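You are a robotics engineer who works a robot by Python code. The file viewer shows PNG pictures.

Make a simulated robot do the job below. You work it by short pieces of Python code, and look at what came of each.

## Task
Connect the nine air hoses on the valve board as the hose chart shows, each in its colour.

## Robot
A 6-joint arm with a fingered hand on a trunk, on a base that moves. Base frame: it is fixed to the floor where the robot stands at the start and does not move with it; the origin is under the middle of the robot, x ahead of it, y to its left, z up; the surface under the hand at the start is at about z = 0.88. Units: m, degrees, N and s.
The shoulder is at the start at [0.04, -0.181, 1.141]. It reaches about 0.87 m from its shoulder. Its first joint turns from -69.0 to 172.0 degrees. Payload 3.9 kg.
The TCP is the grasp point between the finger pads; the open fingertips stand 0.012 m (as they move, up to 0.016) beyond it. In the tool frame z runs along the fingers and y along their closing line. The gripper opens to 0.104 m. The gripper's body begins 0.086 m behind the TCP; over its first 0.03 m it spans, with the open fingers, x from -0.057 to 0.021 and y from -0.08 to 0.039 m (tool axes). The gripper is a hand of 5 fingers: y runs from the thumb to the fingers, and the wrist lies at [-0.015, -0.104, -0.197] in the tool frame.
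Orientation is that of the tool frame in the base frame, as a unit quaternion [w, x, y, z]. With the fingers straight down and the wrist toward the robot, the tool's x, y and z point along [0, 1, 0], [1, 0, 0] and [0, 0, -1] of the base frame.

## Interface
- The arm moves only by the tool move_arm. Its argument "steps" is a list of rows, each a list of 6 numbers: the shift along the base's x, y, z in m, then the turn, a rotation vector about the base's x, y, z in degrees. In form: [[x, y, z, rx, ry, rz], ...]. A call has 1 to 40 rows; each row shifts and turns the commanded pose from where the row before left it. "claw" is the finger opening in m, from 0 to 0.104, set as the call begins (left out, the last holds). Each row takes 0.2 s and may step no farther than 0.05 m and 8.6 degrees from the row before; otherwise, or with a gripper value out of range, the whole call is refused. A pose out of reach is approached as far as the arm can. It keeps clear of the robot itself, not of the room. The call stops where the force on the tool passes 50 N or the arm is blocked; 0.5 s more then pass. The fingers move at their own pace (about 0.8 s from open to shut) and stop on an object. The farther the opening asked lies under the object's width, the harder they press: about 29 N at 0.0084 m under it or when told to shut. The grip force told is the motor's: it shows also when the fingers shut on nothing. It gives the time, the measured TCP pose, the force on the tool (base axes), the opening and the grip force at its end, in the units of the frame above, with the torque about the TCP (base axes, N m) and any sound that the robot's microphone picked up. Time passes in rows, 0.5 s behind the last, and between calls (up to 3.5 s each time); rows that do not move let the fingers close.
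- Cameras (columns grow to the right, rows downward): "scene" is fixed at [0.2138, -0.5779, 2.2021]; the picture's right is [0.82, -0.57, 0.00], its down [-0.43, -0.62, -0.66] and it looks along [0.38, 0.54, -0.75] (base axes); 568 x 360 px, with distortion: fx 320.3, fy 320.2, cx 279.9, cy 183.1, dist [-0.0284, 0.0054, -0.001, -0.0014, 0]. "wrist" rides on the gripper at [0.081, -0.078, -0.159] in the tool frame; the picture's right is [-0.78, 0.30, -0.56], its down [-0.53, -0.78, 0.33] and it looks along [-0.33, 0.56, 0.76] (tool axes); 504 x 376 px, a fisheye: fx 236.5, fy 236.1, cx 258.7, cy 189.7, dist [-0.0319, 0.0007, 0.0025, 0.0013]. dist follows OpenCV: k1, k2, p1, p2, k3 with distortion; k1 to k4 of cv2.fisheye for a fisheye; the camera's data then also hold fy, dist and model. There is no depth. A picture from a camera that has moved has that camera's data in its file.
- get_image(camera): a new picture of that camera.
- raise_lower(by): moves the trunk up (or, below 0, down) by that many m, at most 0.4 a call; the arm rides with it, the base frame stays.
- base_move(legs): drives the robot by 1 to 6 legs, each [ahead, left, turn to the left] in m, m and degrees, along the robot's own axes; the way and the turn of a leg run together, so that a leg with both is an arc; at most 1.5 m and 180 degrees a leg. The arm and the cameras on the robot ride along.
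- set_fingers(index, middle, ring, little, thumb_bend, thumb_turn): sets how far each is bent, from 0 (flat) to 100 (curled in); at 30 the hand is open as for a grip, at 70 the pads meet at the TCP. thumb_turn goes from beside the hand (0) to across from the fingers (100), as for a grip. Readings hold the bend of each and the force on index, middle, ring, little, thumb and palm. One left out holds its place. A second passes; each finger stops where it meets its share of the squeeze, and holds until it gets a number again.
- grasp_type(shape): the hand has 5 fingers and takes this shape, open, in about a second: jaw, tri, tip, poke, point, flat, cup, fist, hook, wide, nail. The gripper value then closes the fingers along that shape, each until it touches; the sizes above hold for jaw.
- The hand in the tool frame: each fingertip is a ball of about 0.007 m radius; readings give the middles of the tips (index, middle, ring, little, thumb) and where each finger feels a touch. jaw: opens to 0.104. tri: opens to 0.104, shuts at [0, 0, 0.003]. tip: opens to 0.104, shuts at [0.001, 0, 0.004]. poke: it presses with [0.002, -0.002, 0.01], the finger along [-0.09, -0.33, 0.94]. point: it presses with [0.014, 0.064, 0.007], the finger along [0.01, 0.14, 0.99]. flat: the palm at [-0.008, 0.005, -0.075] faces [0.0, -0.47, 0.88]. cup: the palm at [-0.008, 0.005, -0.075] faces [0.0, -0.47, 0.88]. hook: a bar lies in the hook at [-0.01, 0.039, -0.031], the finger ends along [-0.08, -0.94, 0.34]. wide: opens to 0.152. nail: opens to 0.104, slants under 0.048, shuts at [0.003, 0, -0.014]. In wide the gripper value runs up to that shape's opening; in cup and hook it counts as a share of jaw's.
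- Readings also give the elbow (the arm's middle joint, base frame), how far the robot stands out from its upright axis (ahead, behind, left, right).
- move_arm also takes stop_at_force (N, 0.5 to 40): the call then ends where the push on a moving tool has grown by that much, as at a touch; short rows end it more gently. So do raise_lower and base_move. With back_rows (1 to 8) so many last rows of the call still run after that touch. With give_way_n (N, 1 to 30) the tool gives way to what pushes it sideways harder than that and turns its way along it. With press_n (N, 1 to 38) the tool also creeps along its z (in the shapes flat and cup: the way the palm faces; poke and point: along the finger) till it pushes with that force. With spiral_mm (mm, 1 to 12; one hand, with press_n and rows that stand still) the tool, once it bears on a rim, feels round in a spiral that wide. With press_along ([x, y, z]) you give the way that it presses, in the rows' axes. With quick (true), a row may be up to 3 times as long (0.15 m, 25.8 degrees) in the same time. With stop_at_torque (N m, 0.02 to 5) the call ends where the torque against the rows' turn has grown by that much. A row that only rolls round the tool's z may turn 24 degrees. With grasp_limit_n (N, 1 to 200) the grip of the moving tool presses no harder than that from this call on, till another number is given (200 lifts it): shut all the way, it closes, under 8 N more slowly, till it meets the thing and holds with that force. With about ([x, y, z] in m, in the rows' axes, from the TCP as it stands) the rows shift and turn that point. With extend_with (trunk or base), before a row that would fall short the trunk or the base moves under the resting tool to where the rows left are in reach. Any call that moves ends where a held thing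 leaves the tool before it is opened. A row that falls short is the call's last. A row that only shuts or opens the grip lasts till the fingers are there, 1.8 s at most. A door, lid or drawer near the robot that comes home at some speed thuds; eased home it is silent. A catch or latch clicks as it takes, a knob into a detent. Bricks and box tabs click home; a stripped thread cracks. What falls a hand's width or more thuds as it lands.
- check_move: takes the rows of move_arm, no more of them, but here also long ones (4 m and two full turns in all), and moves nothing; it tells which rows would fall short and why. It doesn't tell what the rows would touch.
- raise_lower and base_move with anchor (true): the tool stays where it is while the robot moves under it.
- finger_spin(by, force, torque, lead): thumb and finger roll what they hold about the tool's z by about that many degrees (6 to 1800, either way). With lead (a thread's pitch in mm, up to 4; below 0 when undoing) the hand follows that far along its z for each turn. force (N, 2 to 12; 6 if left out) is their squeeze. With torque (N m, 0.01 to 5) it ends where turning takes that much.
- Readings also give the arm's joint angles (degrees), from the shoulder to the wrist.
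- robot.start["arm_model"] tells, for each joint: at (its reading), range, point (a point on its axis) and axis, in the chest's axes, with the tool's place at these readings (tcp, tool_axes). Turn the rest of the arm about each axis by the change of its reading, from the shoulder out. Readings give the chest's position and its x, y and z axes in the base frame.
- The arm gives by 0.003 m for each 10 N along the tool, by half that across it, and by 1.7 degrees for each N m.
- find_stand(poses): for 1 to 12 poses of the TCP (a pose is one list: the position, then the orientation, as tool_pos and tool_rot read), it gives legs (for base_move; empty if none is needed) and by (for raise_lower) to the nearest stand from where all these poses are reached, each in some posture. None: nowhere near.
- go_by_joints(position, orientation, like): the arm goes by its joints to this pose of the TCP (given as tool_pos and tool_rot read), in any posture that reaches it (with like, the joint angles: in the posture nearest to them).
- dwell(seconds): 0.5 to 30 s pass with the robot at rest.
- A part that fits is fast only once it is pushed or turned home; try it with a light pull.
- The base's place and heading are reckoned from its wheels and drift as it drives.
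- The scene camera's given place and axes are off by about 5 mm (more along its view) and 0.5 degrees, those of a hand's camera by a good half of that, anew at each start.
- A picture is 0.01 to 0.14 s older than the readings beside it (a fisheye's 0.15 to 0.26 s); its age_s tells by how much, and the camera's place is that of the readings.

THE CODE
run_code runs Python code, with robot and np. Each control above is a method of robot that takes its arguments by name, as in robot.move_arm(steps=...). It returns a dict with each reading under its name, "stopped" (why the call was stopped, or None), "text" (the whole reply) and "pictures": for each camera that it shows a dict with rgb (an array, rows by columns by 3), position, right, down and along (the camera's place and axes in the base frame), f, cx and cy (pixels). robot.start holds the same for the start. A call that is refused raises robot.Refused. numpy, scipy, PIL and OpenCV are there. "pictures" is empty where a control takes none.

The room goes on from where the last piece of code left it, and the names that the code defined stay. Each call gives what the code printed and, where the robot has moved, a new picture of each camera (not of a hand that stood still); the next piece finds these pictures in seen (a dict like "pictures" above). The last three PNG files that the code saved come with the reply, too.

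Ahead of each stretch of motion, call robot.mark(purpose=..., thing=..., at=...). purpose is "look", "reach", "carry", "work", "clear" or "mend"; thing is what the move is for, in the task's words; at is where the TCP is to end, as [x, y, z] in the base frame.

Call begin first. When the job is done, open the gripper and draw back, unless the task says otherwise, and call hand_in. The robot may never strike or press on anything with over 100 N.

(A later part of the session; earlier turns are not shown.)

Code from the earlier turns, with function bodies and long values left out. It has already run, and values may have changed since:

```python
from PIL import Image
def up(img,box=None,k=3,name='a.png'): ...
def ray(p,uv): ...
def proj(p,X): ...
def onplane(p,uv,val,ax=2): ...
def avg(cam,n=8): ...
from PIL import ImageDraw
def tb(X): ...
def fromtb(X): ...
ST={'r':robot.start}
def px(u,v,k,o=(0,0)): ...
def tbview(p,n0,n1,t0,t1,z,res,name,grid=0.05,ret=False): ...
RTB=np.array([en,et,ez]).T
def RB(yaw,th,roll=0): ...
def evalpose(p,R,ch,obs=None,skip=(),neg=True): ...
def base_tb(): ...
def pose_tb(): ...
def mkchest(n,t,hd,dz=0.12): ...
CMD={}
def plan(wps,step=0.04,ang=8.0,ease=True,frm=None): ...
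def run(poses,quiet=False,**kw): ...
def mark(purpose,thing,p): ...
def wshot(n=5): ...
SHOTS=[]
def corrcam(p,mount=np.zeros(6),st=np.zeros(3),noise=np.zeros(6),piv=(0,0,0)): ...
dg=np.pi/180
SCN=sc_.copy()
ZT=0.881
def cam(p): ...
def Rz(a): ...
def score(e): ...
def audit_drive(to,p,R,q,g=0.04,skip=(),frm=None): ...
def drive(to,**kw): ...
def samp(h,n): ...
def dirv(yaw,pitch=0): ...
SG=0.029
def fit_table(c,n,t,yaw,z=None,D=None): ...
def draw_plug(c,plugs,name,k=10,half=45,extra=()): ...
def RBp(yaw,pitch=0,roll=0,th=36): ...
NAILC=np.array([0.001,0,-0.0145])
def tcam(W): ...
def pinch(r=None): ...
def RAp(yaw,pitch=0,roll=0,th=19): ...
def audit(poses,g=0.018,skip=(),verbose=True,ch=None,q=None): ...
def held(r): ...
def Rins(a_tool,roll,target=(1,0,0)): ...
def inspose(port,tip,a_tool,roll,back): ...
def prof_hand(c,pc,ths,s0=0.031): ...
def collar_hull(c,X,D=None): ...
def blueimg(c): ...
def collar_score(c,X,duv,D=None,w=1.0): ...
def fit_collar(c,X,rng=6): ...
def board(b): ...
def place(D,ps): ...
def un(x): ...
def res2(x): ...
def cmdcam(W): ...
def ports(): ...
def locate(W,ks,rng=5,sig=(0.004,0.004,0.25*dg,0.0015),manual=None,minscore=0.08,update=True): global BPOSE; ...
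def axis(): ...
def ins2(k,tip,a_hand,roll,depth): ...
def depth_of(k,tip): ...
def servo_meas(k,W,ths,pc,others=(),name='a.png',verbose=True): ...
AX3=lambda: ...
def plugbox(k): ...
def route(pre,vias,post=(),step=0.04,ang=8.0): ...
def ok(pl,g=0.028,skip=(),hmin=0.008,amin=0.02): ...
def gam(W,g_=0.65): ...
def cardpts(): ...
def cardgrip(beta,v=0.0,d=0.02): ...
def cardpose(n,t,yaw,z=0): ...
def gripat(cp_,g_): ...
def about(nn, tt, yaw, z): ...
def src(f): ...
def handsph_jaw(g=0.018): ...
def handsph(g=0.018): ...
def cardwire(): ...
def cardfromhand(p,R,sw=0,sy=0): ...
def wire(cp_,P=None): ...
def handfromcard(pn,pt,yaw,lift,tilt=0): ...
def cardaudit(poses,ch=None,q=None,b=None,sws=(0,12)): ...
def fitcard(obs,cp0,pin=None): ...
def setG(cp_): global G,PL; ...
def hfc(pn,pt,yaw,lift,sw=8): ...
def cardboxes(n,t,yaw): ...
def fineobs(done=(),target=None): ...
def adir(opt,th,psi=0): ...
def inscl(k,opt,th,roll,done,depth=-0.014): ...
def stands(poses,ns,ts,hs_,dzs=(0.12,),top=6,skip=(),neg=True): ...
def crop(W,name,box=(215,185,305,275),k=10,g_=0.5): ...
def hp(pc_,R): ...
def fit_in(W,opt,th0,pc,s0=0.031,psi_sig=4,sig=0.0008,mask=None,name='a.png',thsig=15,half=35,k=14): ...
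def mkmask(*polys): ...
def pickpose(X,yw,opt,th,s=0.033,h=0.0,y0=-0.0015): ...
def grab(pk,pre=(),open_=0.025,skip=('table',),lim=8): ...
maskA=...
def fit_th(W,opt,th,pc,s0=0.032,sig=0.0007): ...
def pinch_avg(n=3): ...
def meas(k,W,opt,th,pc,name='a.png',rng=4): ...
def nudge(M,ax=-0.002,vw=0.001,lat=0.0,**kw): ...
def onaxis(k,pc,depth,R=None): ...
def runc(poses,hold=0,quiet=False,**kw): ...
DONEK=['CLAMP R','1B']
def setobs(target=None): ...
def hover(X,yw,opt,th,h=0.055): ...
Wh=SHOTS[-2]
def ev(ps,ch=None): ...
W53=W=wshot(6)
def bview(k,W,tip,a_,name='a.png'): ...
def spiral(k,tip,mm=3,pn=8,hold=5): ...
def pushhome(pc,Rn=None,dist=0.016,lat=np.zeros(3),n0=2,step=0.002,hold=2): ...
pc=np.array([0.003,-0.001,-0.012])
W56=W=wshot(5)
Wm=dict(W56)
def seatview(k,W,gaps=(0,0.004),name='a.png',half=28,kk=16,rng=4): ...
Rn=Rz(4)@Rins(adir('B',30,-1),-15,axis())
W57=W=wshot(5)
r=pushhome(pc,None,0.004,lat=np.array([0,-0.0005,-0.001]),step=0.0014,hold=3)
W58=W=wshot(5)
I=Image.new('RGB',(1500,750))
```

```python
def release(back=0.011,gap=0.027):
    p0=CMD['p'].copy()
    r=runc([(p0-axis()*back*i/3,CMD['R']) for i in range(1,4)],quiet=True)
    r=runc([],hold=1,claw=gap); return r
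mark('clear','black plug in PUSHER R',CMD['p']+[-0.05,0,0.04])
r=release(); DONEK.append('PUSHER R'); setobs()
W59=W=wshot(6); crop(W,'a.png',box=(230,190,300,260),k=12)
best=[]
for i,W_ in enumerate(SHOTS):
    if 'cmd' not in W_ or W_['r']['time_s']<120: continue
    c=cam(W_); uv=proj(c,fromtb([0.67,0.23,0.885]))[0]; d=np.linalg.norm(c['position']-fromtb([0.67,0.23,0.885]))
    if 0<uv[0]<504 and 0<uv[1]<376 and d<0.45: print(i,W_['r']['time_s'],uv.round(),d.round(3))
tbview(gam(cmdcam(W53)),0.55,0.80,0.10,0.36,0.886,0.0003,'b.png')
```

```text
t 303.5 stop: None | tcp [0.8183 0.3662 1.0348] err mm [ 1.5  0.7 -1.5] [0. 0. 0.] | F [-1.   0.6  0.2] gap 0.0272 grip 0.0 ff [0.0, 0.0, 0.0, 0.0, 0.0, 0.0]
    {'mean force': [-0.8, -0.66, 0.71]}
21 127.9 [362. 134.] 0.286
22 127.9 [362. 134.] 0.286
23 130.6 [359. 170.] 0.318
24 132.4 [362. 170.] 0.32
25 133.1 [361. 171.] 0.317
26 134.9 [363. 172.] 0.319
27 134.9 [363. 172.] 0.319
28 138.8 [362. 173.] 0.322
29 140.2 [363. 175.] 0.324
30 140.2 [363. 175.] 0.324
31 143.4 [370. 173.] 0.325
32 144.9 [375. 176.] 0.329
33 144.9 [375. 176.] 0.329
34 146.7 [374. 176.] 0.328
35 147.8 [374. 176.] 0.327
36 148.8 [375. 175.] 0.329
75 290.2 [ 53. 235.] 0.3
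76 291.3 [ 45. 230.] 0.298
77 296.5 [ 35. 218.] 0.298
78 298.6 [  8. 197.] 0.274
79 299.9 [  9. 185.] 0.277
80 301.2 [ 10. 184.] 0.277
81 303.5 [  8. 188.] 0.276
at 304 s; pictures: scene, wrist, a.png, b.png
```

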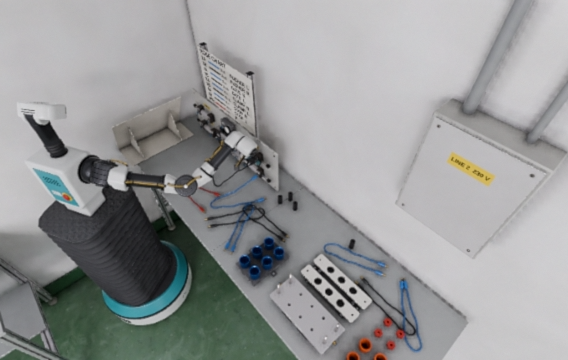

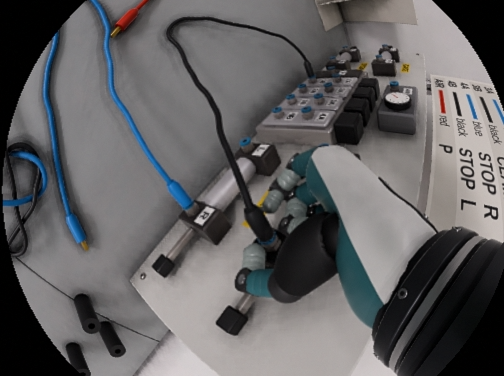

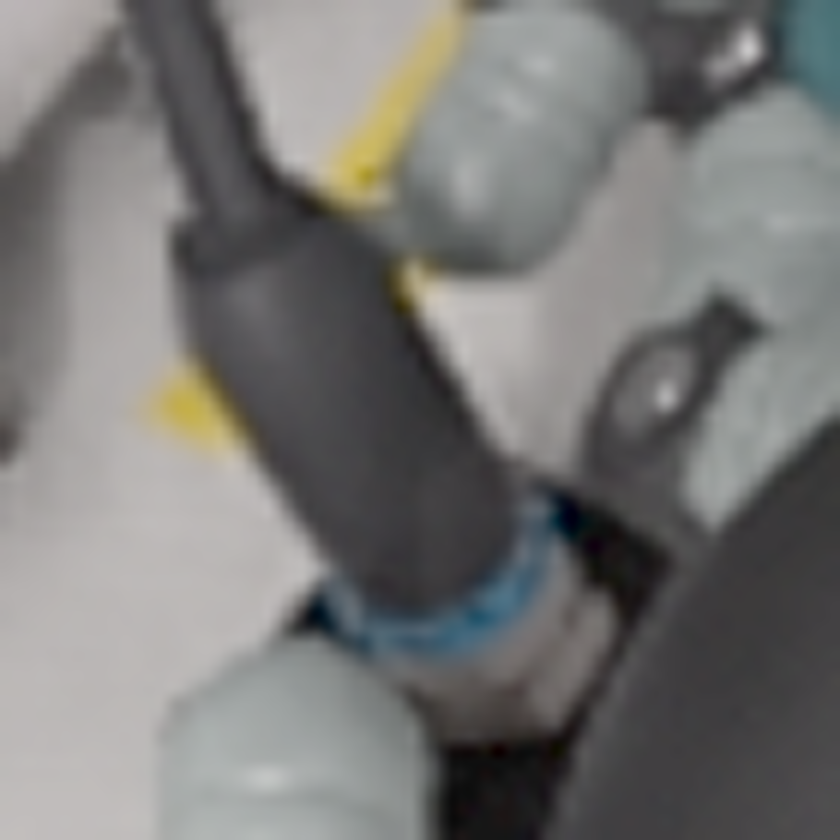

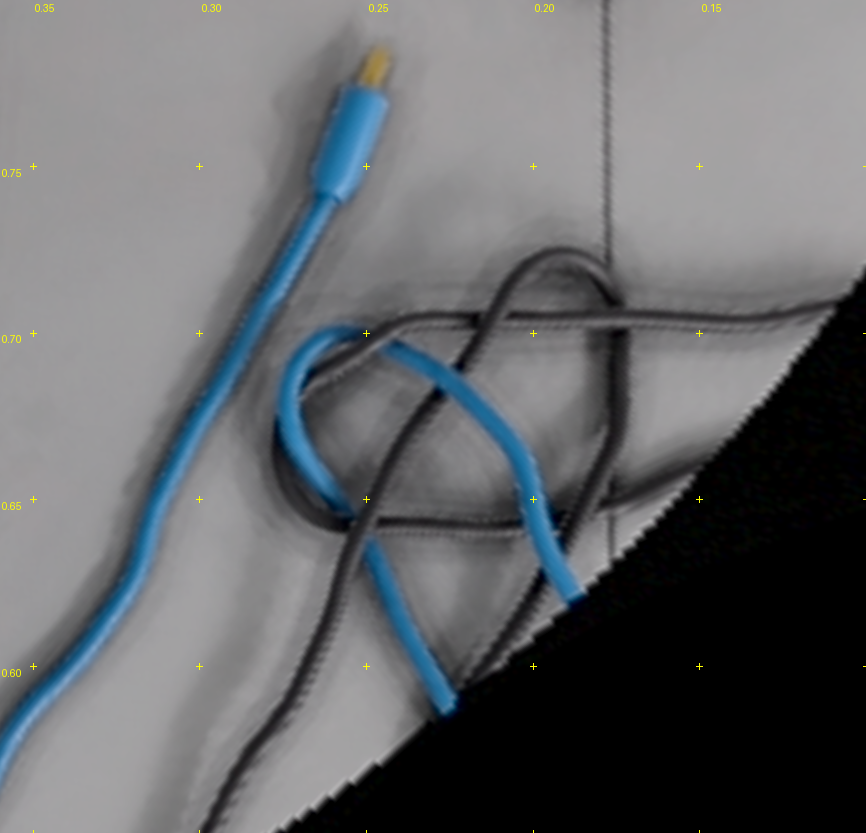

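```python
S=avg('scene',10); cs=corrcam(S,SCN)
tbview(gam(cs,0.9),0.38,0.90,-0.10,0.52,0.887,0.0006,'a.png')
for opt,yw_ in (('B',-150),('A',210)):
    print(opt); _=stands([pickpose([0.475,0.145,0.888],yw_,opt,20),pickpose([0.475,0.145,0.888],yw_,opt,20,h=0.07)],(-0.12,-0.04,0.04),(0.1,0.25,0.4,0.55),(-30,-10,10,30),dzs=(0.09,),top=6)
```

```text
B
(14, [22, 14], (-0.12, 0.55, 10, 0.09))
(14, [14, 16], (-0.04, 0.55, -10, 0.09))
(10, [10, 11], (0.04, 0.55, -10, 0.09))
(8, [15, 8], (-0.12, 0.4, 10, 0.09))
(6, [8, 6], (-0.12, 0.25, 10, 0.09))
(4, [12, 4], (-0.12, 0.55, 30, 0.09))
A
(0, [0, 0], (0.04, 0.25, 30, 0.09))
(-12, [0, -12], (-0.04, 0.1, 10, 0.09))
(-99, [19, -99], (0.04, 0.4, 30, 0.09))
(-99, [24, -99], (0.04, 0.55, 30, 0.09))
at 304 s; pictures: a.png
```

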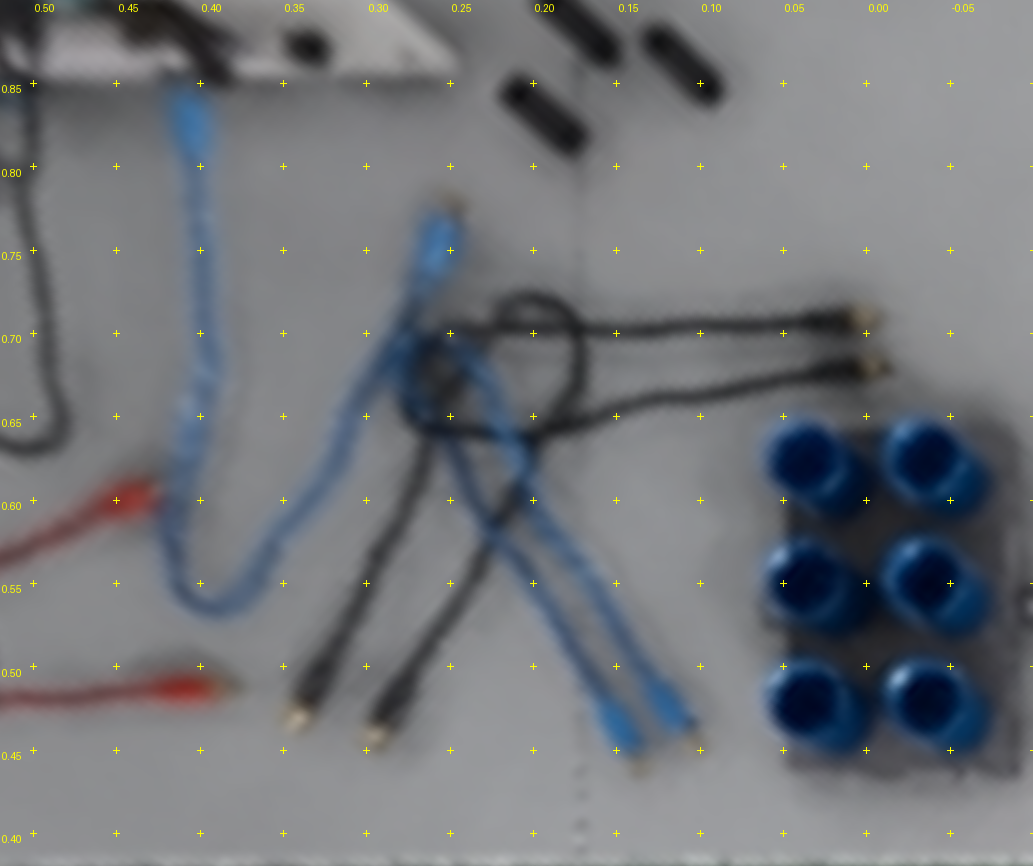

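```python
PC=np.array([0.003,-0.0017,-0.0135]); XB=np.array([0.465,0.150,0.888])
lifts=[hp([0.53,0.19,1.02],RBp(-140,25,0,20)),hp([0.60,0.22,1.18],RBp(-110,45,0,20)),hp([0.62,0.25,1.33],RBp(-70,55,0,20)),hp([0.60,0.30,1.46],RBp(-30,60,0,20))]
res=stands([pickpose(XB,-150,'B',20),pickpose(XB,-150,'B',20,h=0.06)],(-0.12,-0.07,-0.02),(0.45,0.52,0.6),(-10,0,10,20),dzs=(0.09,),top=8)
for x in res[:6]:
    ch=mkchest(*x[2]); print(x[2],[score(evalpose(p,R,ch)) for p,R in lifts])
```

```text
(21, [21, 25], (-0.12, 0.6, 0, 0.09))
(21, [21, 22], (-0.07, 0.6, -10, 0.09))
(19, [24, 19], (-0.12, 0.52, 0, 0.09))
(18, [18, 18], (-0.02, 0.6, -10, 0.09))
(17, [24, 17], (-0.12, 0.6, 10, 0.09))
(16, [16, 16], (-0.12, 0.45, 0, 0.09))
(16, [24, 16], (-0.07, 0.6, 0, 0.09))
(12, [19, 12], (-0.07, 0.52, 0, 0.09))
(-0.12, 0.6, 0, 0.09) [-99, -99, 21, 28]
(-0.07, 0.6, -10, 0.09) [-99, -99, 9, 18]
(-0.12, 0.52, 0, 0.09) [-99, -99, 13, 19]
(-0.02, 0.6, -10, 0.09) [15, 9, 8, 19]
(-0.12, 0.6, 10, 0.09) [-5, -1, 32, 36]
(-0.12, 0.45, 0, 0.09) [-99, -99, 6, 10]
at 304 s; pictures: none, as the robot has not moved
```

```python
def bestpose(pos,yaw,pitch,opt,th,ch,dy=(-30,-15,0,15,30),dp=(-15,0,10),dr=(-20,0,20),want=18):
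    F=RBp if opt=='B' else RAp; c_=sorted([(abs(a)/15+abs(b)/10+abs(d)/20,a,b,d) for a in dy for b in dp for d in dr]); best=None
    for pen,a,b,d in c_:
        if best and best[0]>=want-3*pen: break
        ps=hp(pos,F(yaw+a,pitch+b,d,th)); s_=score(evalpose(*ps,ch,skip=('table',))); v=min(s_,want)-3*pen
        if best is None or v>best[0]: best=(v,s_,(yaw+a,pitch+b,d),ps)
    return best
LP=[([0.485,0.16,0.97],-145,25),([0.53,0.185,1.06],-125,42),([0.60,0.22,1.18],-95,55),([0.62,0.25,1.33],-60,60),([0.60,0.30,1.47],-25,60)]
for st in ((-0.02,0.6,-10),(-0.06,0.6,0),(-0.06,0.55,0),(-0.08,0.6,8),(-0.03,0.55,-8)):
    ch=mkchest(*st,0.09); print(st,[score(evalpose(*pickpose(XB,-150,'B',20,h=h),ch)) for h in (0,0.05)],[bestpose(p,y,pi,'B',20,ch)[1:3] for p,y,pi in LP])
```

```text
(-0.02, 0.6, -10) [18, 19] [(19, (-145, 25, 0)), (13, (-125, 42, 0)), (19, (-65, 55, 20)), (19, (-60, 60, 20)), (22, (-25, 60, 0))]
(-0.06, 0.6, 0) [22, 16] [(17, (-145, 25, 0)), (24, (-125, 42, 0)), (20, (-95, 55, 0)), (23, (-60, 60, 0)), (29, (-25, 60, 0))]
(-0.06, 0.55, 0) [19, 13] [(20, (-130, 25, 0)), (19, (-125, 42, 0)), (15, (-95, 55, 0)), (16, (-60, 60, 0)), (25, (-25, 60, 0))]
(-0.08, 0.6, 8) [19, 13] [(15, (-145, 25, 0)), (24, (-125, 42, 0)), (30, (-95, 55, 0)), (34, (-60, 60, 0)), (29, (-25, 60, 0))]
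(-0.03, 0.55, -8) [14, 15] [(15, (-145, 25, 0)), (10, (-125, 42, 0)), (5, (-95, 55, 0)), (23, (-45, 60, 20)), (17, (-25, 60, 0))]
at 304 s; pictures: none, as the robot has not moved
```

```python
STK=(-0.065,0.6,1.)
def midcheck(ps,to,dz=0.09):
    b=base_tb(); return [score(evalpose(*ps,mkchest(*(b+(np.array(to)-b)*k),dz))) for k in (0,0.33,0.66,1)]
for pos in ([0.62,0.27,1.10],[0.56,0.22,1.08]):
    for yw_ in (-50,-80,-110): print(pos,yw_,midcheck(hp(pos,RBp(yw_,10,0,20)),STK))
```

```text
[0.62, 0.27, 1.1] -50 [-99, -99, 27, 28]
[0.62, 0.27, 1.1] -80 [-99, -99, 19, 27]
[0.62, 0.27, 1.1] -110 [-99, 5, 16, 22]
[0.56, 0.22, 1.08] -50 [-99, -99, -99, 24]
[0.56, 0.22, 1.08] -80 [-99, -99, 23, 24]
[0.56, 0.22, 1.08] -110 [-99, -99, 10, 23]
at 304 s; pictures: none, as the robot has not moved
```

```python
res=[]
for pos in ([0.68,0.40,1.10],[0.64,0.38,1.12],[0.66,0.34,1.12],[0.62,0.42,1.12]):
    for yw_ in (-20,-50,-80,-110):
        for pi in (10,30):
            m_=midcheck(hp(pos,RBp(yw_,pi,0,20)),STK); res.append((min(m_),m_,pos,yw_,pi))
res.sort(key=lambda x:-x[0])
for x in res[:8]: print(x)
```

```text
(-12, [-12, 6, 16, -2], [0.62, 0.42, 1.12], -110, 30)
(-99, [-99, 41, 21, 25], [0.68, 0.4, 1.1], -20, 10)
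(-99, [-99, -99, 36, 24], [0.68, 0.4, 1.1], -20, 30)
(-99, [-99, 27, 24, 19], [0.68, 0.4, 1.1], -50, 10)
(-99, [-99, 29, 30, 14], [0.68, 0.4, 1.1], -50, 30)
(-99, [-99, 12, 25, 13], [0.68, 0.4, 1.1], -80, 10)
(-99, [-99, 21, 22, 9], [0.68, 0.4, 1.1], -80, 30)
(-99, [-2, 8, 22, -99], [0.68, 0.4, 1.1], -110, 10)
at 304 s; pictures: none, as the robot has not moved
```

```python
STK=(-0.09,0.6,8.)
ch=mkchest(*STK,0.09); print([score(evalpose(*pickpose(XB,-150,'B',20,h=h),ch)) for h in (0,0.05)])
R0=CMD['R']; o1=(CMD['p']-R0[:,2]*0.025-axis()*0.006,R0); o2=(o1[0]+[-0.018,0,0.03],R0)
pl=plan([o1,o2],step=0.025)
good=ok(pl,0.027,skip=('plug PUSHER R','fit PUSHER R','cap PUSHER R','hose PUSHER R','tube PUSHER'),hmin=0.0); audit_drive(STK,*o2,ST['qend'],g=0.027)
if good:
    r=run(pl)
    mark('reach','blue hose from the tangle, first plug',pickpose(XB,-150,'B',20)[0])
    r=drive(STK)
    W=wshot(4); up(gam(W)['rgb'],k=2,name='a.png')
```

```text
[21, 15]
rows 4 ikerr 0.000 jump 6 margin (24, 0, [41, 66, 66, 76, -91, -98]) arm (0.099, 'board', 6, 0) hand (0.032, 'board', 10, 0) end [30, 78, 76, 90, -85, -90]
drive [ -0.2    -0.056 -22.1  ] arm (0.14504883194228518, 'board', 6, np.float64(0.0)) hand (0.03415576230796114, 'hose PUSHER R', 0, np.float64(0.07)) max n 0.080
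t 304.9 stop: None | tcp [0.7815 0.3692 1.089 ] err mm [ 1.6 -1.   1.8] [-0.1 -0.2  0. ] | F [ 0.2 -0.7  0.3] gap 0.0262 grip 0.1 ff [0.0, 0.0, 0.0, 0.0, 0.0, 0.0]
t 307.4 stop: None | tcp [0.4246 0.0118 1.0878] err mm None None | F [-1.2  0.5  0.6] gap 0.0262 grip 0.0 ff [0.0, 0.0, 0.1, 0.1, 0.0, 0.1]
base [-0.0901  0.5992  7.4   ]
at 307 s; pictures: scene, wrist, a.png
```

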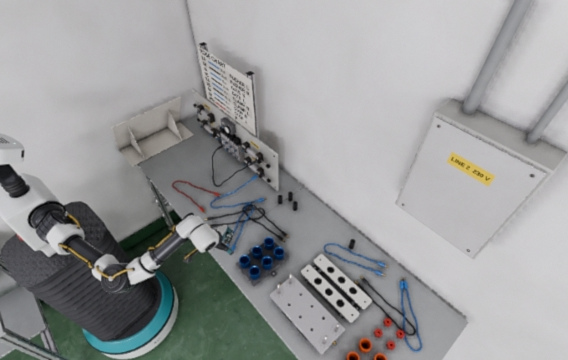

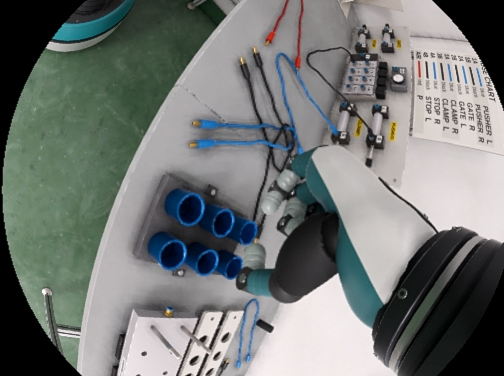

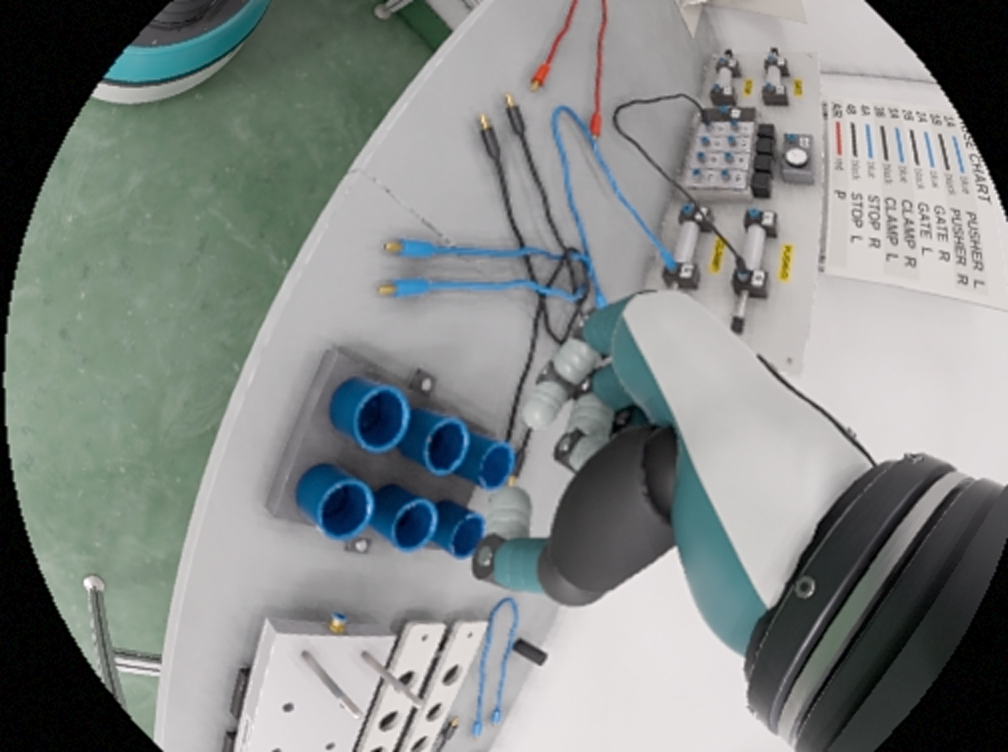

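```python
W=wshot(5); c=cmdcam(W)
Xl,ywl,sc=fit_table(c,*tb(onplane(c,px(418,248,2),0.888))[0][:2],-152); Xr,ywr,sc2=fit_table(c,*tb(onplane(c,px(412,288,2),0.888))[0][:2],-148); print(Xl,ywl,sc,Xr,ywr,sc2)
hv=hover(Xl,ywl,'B',20,h=0.07)
pl=route([],[hv],step=0.04,ang=8)
if ok(pl,0.05,skip=()):
    r=run(pl,hold=3,claw=0.05); print(r['fingertips'])
    W=wshot(5); c=cmdcam(W); up(gam(W)['rgb'],k=2,name='a.png')
    Xl,ywl,sc=fit_table(c,*Xl[:2],ywl); Xr,ywr,sc2=fit_table(c,*Xr[:2],ywr); print(Xl,ywl,sc,Xr,ywr,sc2)
    draw_plug(c,[(Xl+dirv(ywl)*SG,dirv(ywl)),(Xr+dirv(ywr)*SG,dirv(ywr))],'b.png',half=55,k=8)
```

```text
[0.46490245 0.1444899  0.888     ] -150.4617756403736 3214.745550774822 [0.4769465  0.11439934 0.888     ] -146.3919422248216 3305.5151645032865
rows 19 ikerr 0.000 jump 7 margin (11, 18, [37, 27, 76, -19, -104, 41]) arm (0.16, 'table', 4, 18) hand (0.001, 'cups', 1, 13) end [37, 27, 76, -19, -104, 41]
NOT OK ['every row is in reach']
at 307 s; pictures: scene, wrist
```

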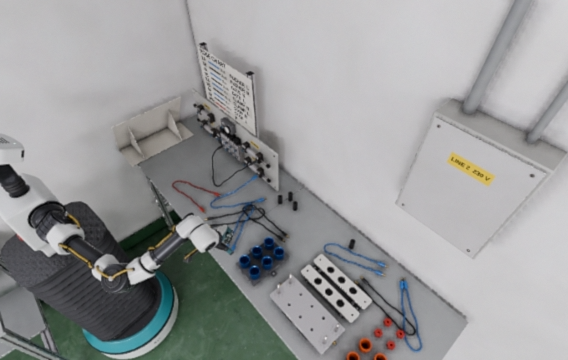

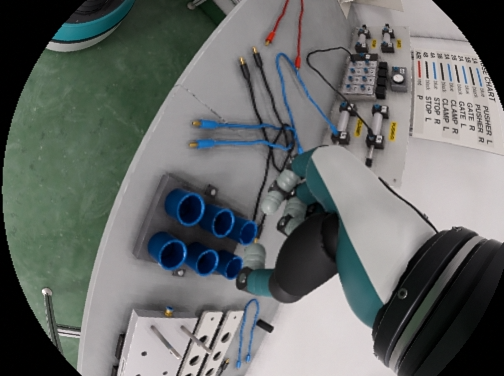

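```python
pl=route([],[hp([0.45,0.11,1.04],RBp(-105,8,0,20)),hv],step=0.04,ang=8)
if ok(pl,0.05,hmin=0.02):
    r=run(pl,hold=3,claw=0.05); print(r['fingertips'])
    W=wshot(5); c=cmdcam(W); up(gam(W)['rgb'],k=2,name='a.png')
    Xl,ywl,sc=fit_table(c,*Xl[:2],ywl); Xr,ywr,sc2=fit_table(c,*Xr[:2],ywr); print(Xl,ywl,sc,Xr,ywr,sc2)
    draw_plug(c,[(Xl+dirv(ywl)*SG,dirv(ywl)),(Xr+dirv(ywr)*SG,dirv(ywr))],'b.png',half=55,k=8)
```

```text
rows 19 ikerr 0.000 jump 10 margin (11, 18, [37, 27, 76, -19, -104, 41]) arm (0.16, 'table', 4, 18) hand (0.032, 'cups', 1, 18) end [37, 27, 76, -19, -104, 41]
t 312.5 stop: None | tcp [0.4432 0.1291 0.946 ] err mm [ 1.  -0.8  1.3] [-0.   0.3  0.1] | F [-0.2 -0.3  0.4] gap 0.0499 grip 0.1 ff [0.1, 0.1, 0.0, 0.0, 0.0, 0.0]
    {'mean force': [-0.09, -0.04, 0.05]}
[[0.0012, 0.0318, -0.0115], [-0.0091, -0.0037, -0.0475], [-0.0255, -0.0064, -0.056], [-0.0356, -0.0084, -0.0619], [0.0009, -0.0329, -0.0125]]
[0.46553329 0.14443894 0.888     ] -151.78407943679153 4073.7784771287543 [0.47802954 0.11396371 0.888     ] -148.78383146611085 3699.558954378754
at 312 s; pictures: scene, wrist, a.png, b.png
```

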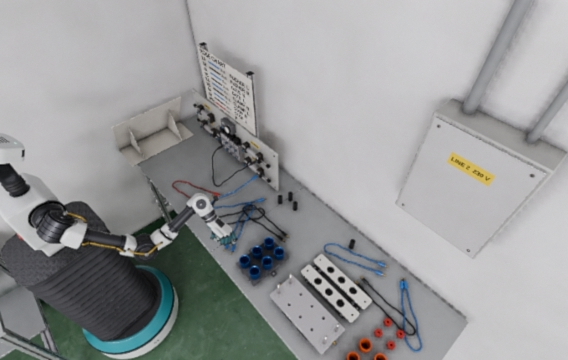

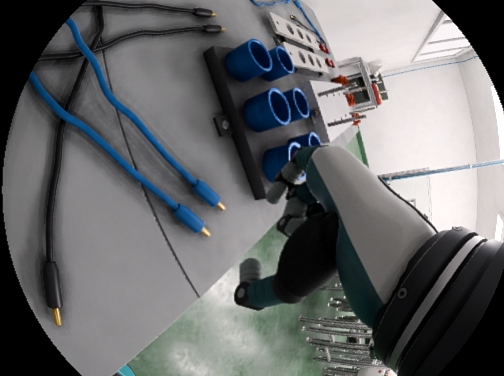

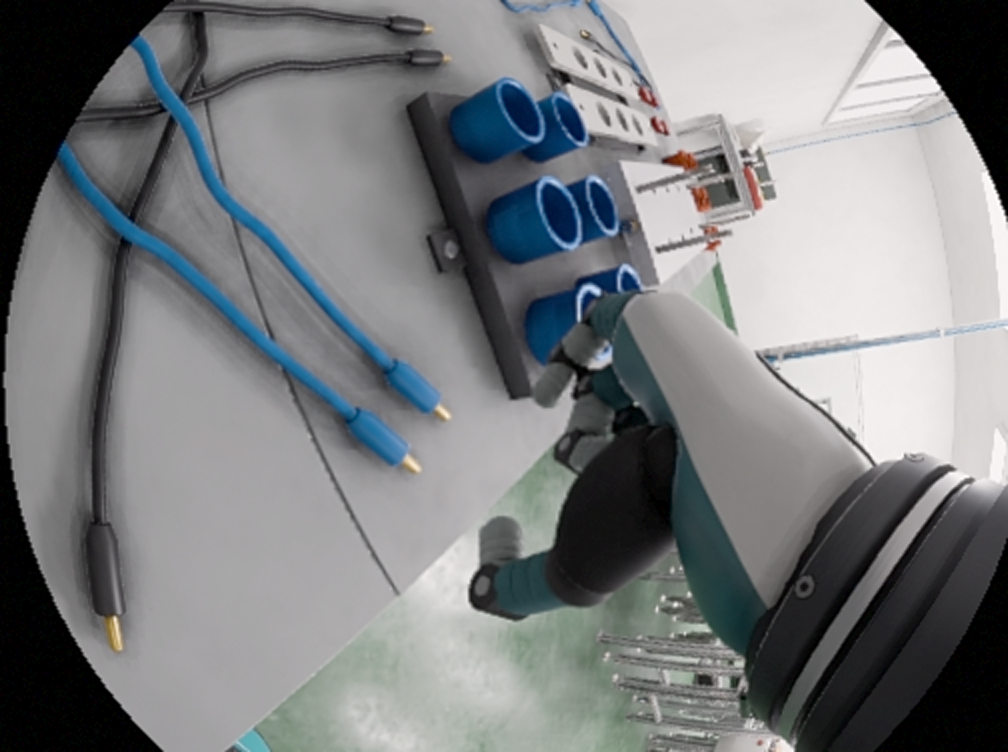

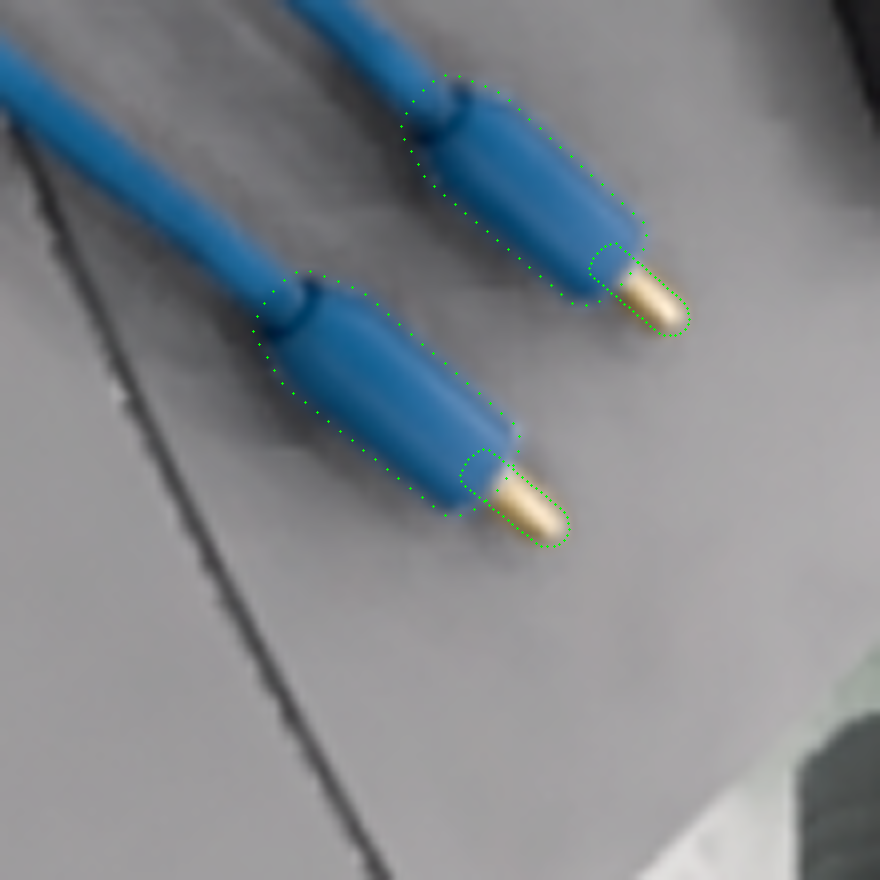

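```python
def toolpt(W,uv,x=0.002):
    c=tcam(W); d=ray(c,uv)[0]@RTB; o=c['position']@RTB; return o+d*(x-o[0])/d[0]
def drawhand(W,g_,name,box=(225,140,345,310),k=6):
    c=tcam(W); I=crop(W,None,box=box,k=k); dd=ImageDraw.Draw(I)
    H=list(handsph(g_)[[0,1,2,4,5,6,8,11]])+[np.r_[t_,0.007] for t_ in W['r']['fingertips']]
    for i,h_ in enumerate(H):
        u,v=proj(c,fromtb(h_[:3]))[0]; rr=236*h_[3]/np.linalg.norm(fromtb(h_[:3])-c['position'])*k; u=(u-box[0]+.5)*k;v=(v-box[1]+.5)*k
        dd.ellipse([u-rr,v-rr,u+rr,v+rr],outline='yellow' if i<8 else 'red')
    if name: I.save(name)
    return I
I=Image.new('RGB',(1440,1020)); I.paste(drawhand(W,0.05,None),(0,0)); I.paste(drawhand(Wh,0.028,None),(720,0)); I.save('a.png')
```

```text
at 312 s; pictures: a.png
```

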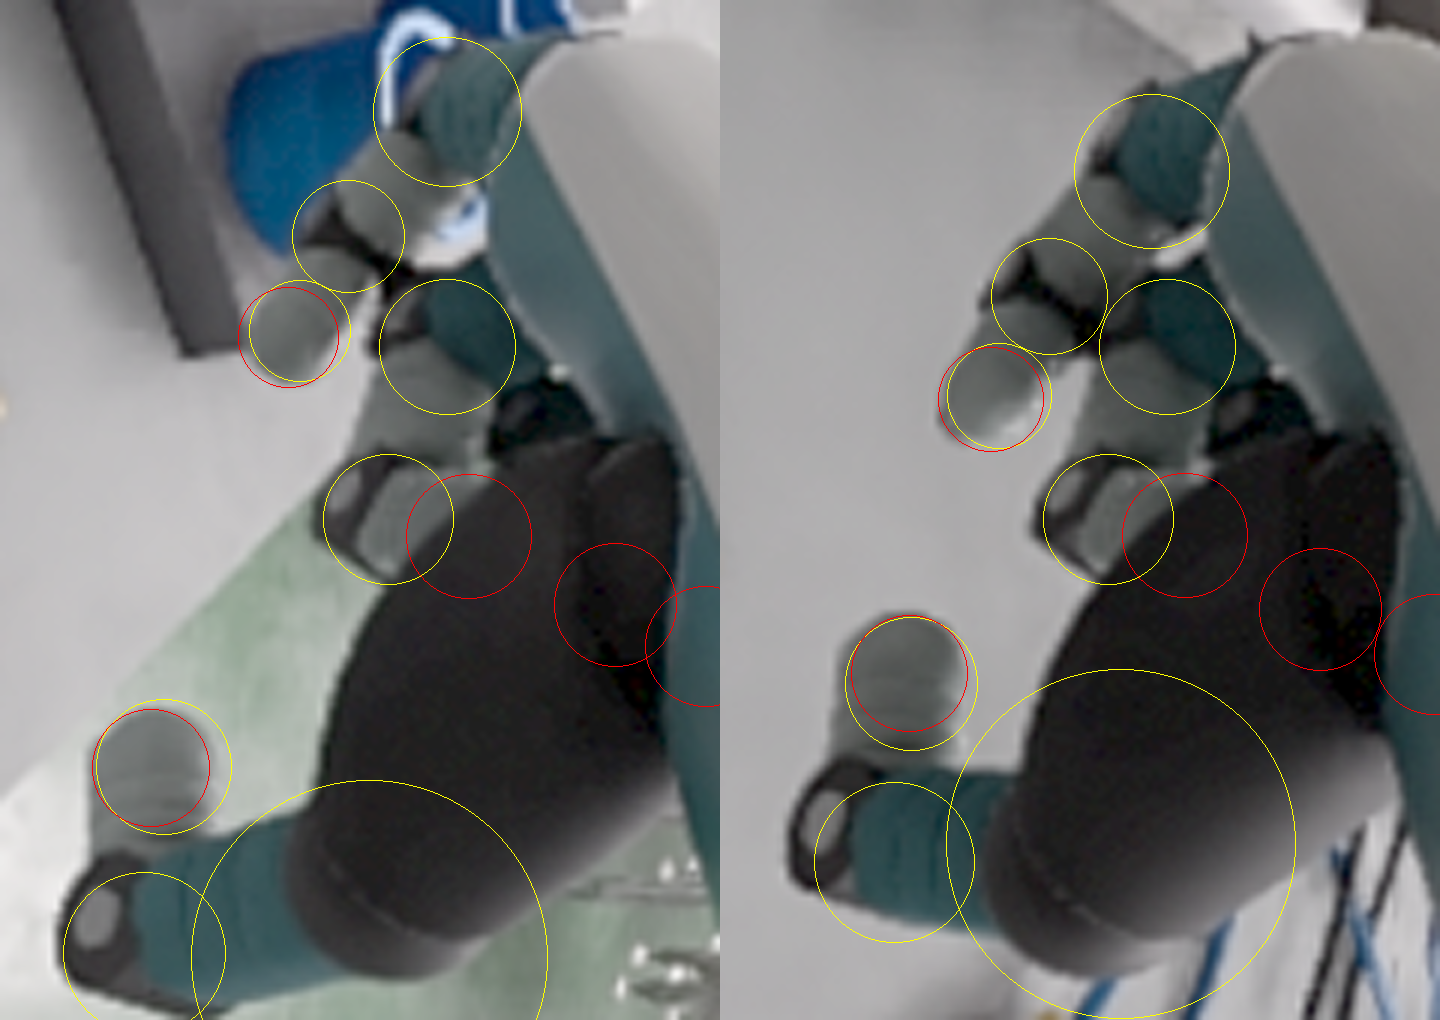

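```python
R=RB(ywl,20); lat=R[:,1].copy()
gapc=Xl+dirv(ywl)*(SG-0.029)+lat*0.0165
ti=np.array([0.003,0.045,0.001])
tgt=(np.r_[gapc[:2],ZT+0.032]-R@ti,R)
pl=plan([tgt],step=0.02); audit(pl,0.076)
r=run(pl,hold=3,claw=0.076); print(r['fingertips']); W=wshot(4); drawhand(W,0.076,'a.png',box=(185,120,365,320),k=5)
```

```text
rows 4 ikerr 0.000 jump 2 margin (11, 0, [36, 26, 76, -20, -104, 42]) arm (0.138, 'table', 4, 3) hand (0.025, 'cups', 1, 0) end [36, 21, 74, -24, -102, 45]
t 313.9 stop: None | tcp [0.4504 0.1698 0.9157] err mm [0.5 1.4 0.7] [ 0.1  0.2 -0. ] | F [0.1 0.2 1. ] gap 0.074 grip 0.0 ff [0.1, 0.1, 0.0, 0.0, 0.0, 0.0]
    {'mean force': [-0.09, 0.28, 0.17]}
[[0.0003, 0.045, 0.0038], [-0.0091, -0.0037, -0.0475], [-0.0255, -0.0064, -0.056], [-0.0356, -0.0084, -0.0619], [0.0003, -0.0457, 0.0031]]
at 314 s; pictures: scene, wrist, a.png
```

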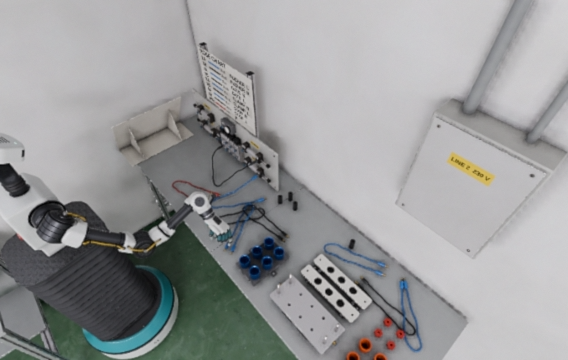

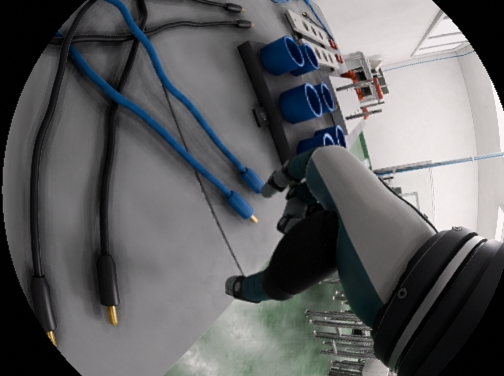

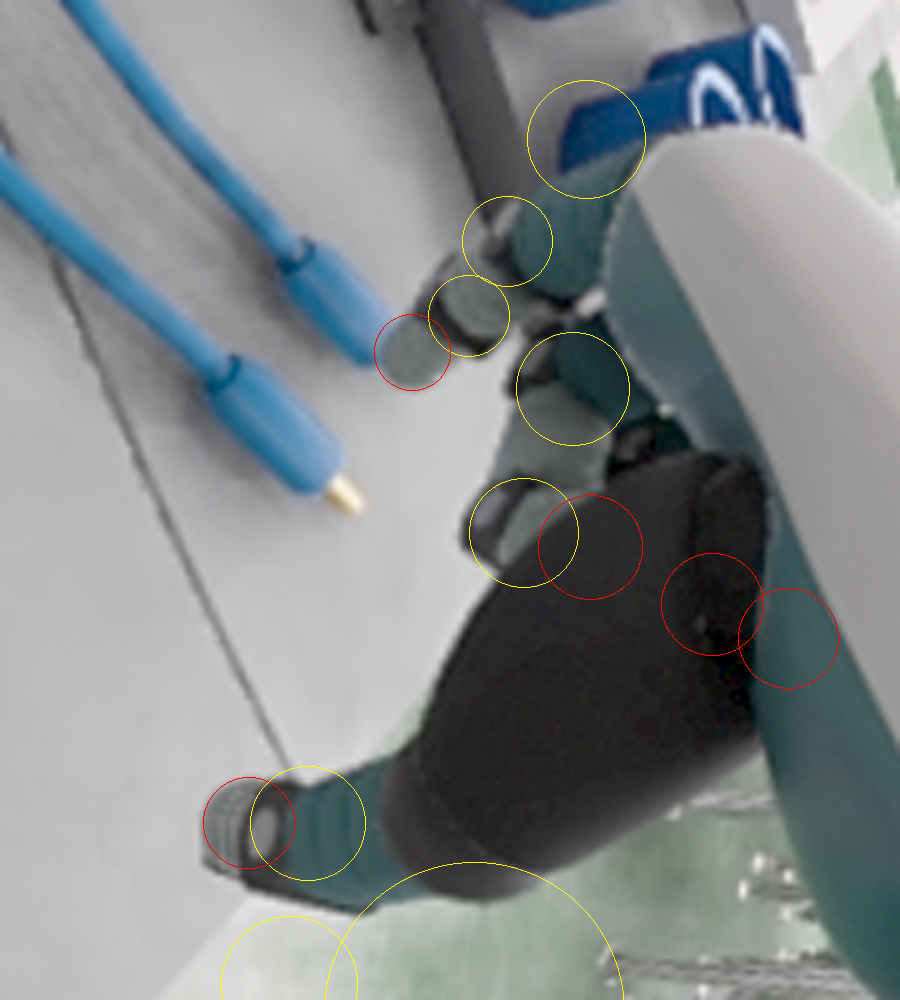

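```python
ti=np.array([0.0003,0.045,0.0038])
p1=np.r_[gapc[:2],ZT+0.0105]-R@ti
pl=plan([(p1+[0,0,0.008],R),(p1,R)],step=0.012,ease=False); pl+=plan([(p1+lat*0.021,R)],step=0.008,ease=False,frm=pl[-1])
r=run(pl)
if not r['stopped']:
    pb=pickpose(Xl,ywl,'B',20,s=0.029)
    r=run([(CMD['p']+[0,0,0.006],R),(np.r_[pb[0][:2],CMD['p'][2]+0.006],R)],hold=3,claw=0.023)
    W=wshot(5); c=cmdcam(W); up(gam(W)['rgb'],k=2,name='a.png')
    X1,yw1,sc=fit_table(c,*Xl[:2],ywl); print(X1,yw1,sc); draw_plug(c,[(X1+dirv(yw1)*SG,dirv(yw1))],'b.png',half=55,k=8)
```

```text
t 315.4 stop: None | tcp [0.4621 0.151  0.8951] err mm [-0.8 -0.5 -0.1] [ 0.1  0.2 -0. ] | F [ 0.1 -0.3  0.3] gap 0.074 grip 0.1 ff [0.0, 0.0, 0.1, 0.0, 0.0, 0.0]
t 317.1 stop: None | tcp [0.4608 0.1409 0.9013] err mm [-0.2  0.6  0.1] [-0.2 -0.1 -0.1] | F [-0.2  0.3  0.6] gap 0.0247 grip 0.0 ff [0.1, 0.0, 0.0, 0.0, 0.0, 0.0]
    {'mean force': [0.24, -0.26, -0.17]}
[0.46608758 0.14673792 0.888     ] -149.45514177171606 3149.2227193964613
at 317 s; pictures: scene, wrist, a.png, b.png
```

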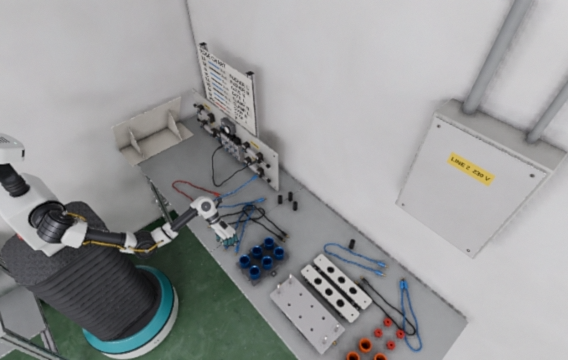

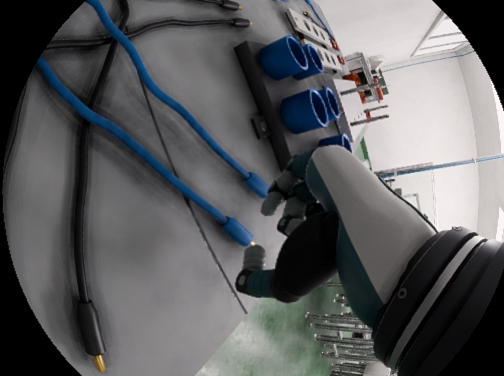

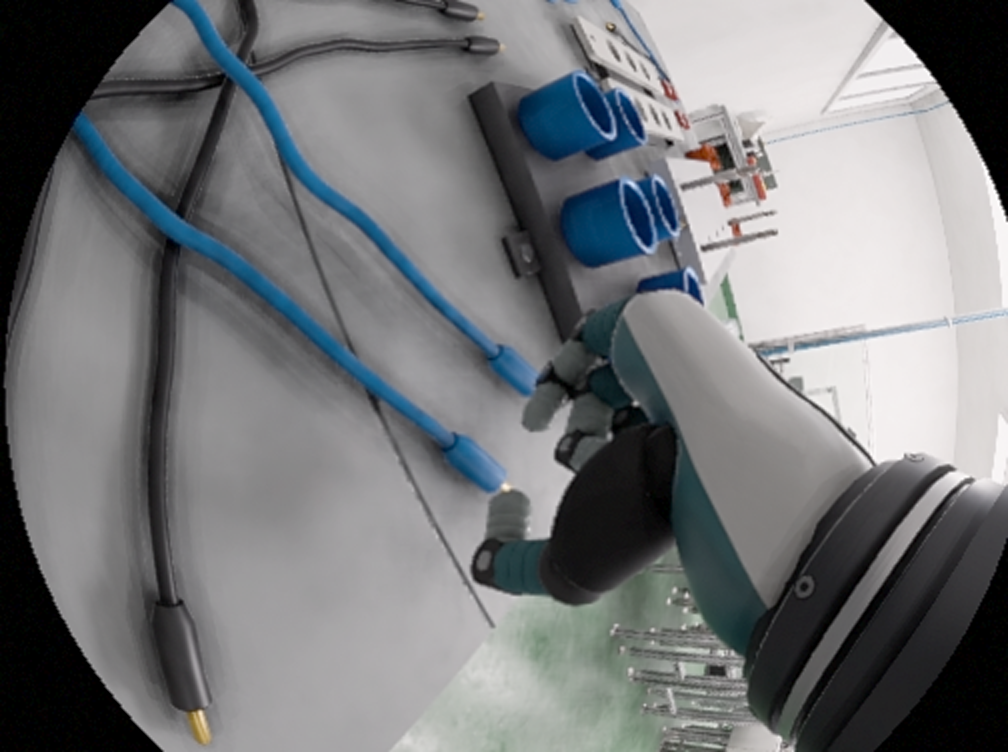

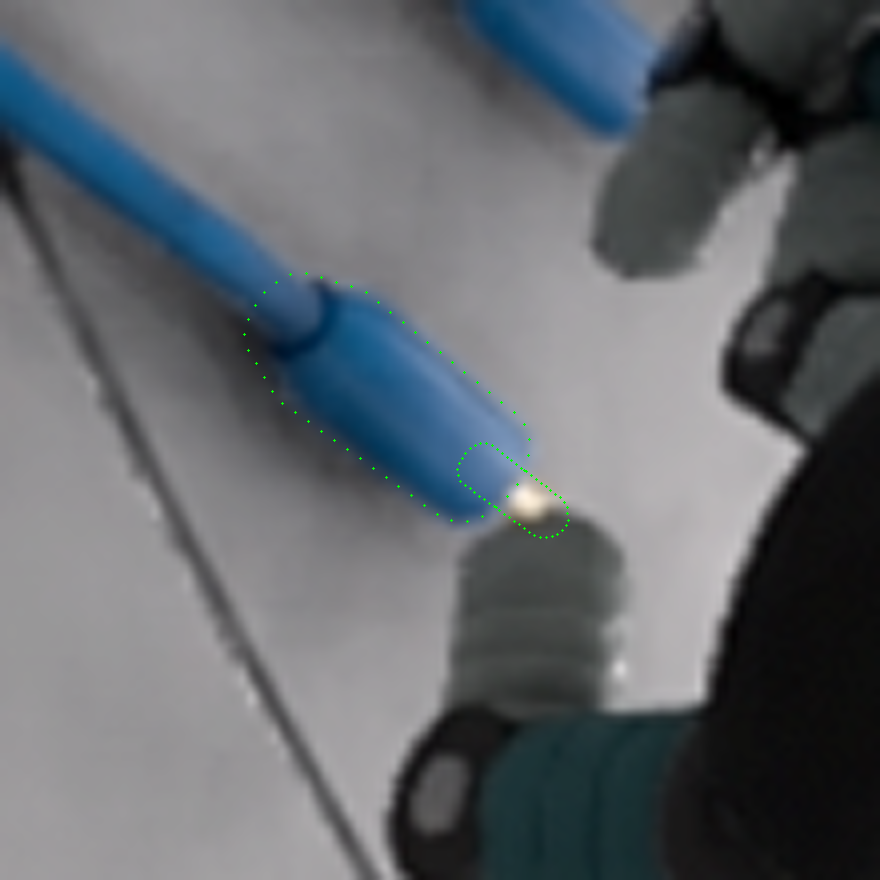

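```python
pb=pickpose(Xl,-151,'B',20,s=0.028)
r=grab(pb,open_=0.025)
if r:
    mark('carry','blue hose, first plug to PUSHER L',ins2('PUSHER L',NAILC,adir('B',20),-15,-0.035)[0])
    r=run(plan([(CMD['p']+[0,0,0.025],CMD['R'])],step=0.009,ease=False),hold=2,grasp_limit_n=14,claw=0); print(r['fingertips'][0],r['fingertips'][4])
    W60=W=wshot(4); tip,a_=fit_in(W,'B',20,pinch(),mask=maskA)
```

```text
rows 1 ikerr 0.000 jump 3 margin (21, 0, [36, 23, 65, -22, -94, 47]) arm (0.184, 'cups', 6, 0) hand (0.04, 'cups', 2, 0) end [36, 23, 65, -22, -94, 47]
t 319.4 stop: None | tcp [0.4603 0.1396 0.8759] err mm None None | F [-0.8  0.7  3.2] gap 0.0229 grip 0.1 ff [3.1, 0.0, 0.0, 0.1, 0.2, 0.0]
    {'mean force': [0.1, -0.1, 1.21], 'touch': [[0.0059, 0.0143, -0.0072], None, None, None, None]}
pinch z 0.8892
t 320.8 stop: None | tcp [0.4603 0.1395 0.8758] err mm [-0.  -0.1 -0.1] [0. 0. 0.] | F [ 1.5 -1.   4.3] gap 0.0105 grip 7.8 ff [9.2, 0.0, 0.0, 0.0, 5.6, 0.1]
    {'mean force': [0.43, -0.9, 3.62], 'touch': [[0.004, 0.0076, -0.01], None, None, None, [0.0035, -0.0067, -0.0166]]}
t 322.3 stop: None | tcp [0.4609 0.1387 0.8983] err mm [ 0.6 -0.9 -2.5] [-0.   0.1  0.1] | F [ 0.2  0.6 -0.7] gap 0.0072 grip 6.3 ff [5.4, 0.1, 0.0, 0.0, 5.5, 0.1]
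    {'mean force': [-0.06, -0.09, -0.08], 'touch': [[0.0019, 0.0046, -0.013], None, None, None, [0.0025, -0.0069, -0.015]]}
[0.0034, 0.0099, -0.0136] [0.0026, -0.0127, -0.0155]
  th 20.7 psi -0.7 off -0.7 -0.6 s 28.4 tip [-24.1  -2.1  -3.2] score 3515
  th 20.7 psi -0.7 off -0.7 -0.6 s 28.4 tip [-24.1  -2.1  -3.3] score 3514
  th 20.6 psi -0.7 off -0.9 -0.5 s 28.5 tip [-24.2  -2.   -3.1] score 3511
at 322 s; pictures: scene, wrist, a.png
```

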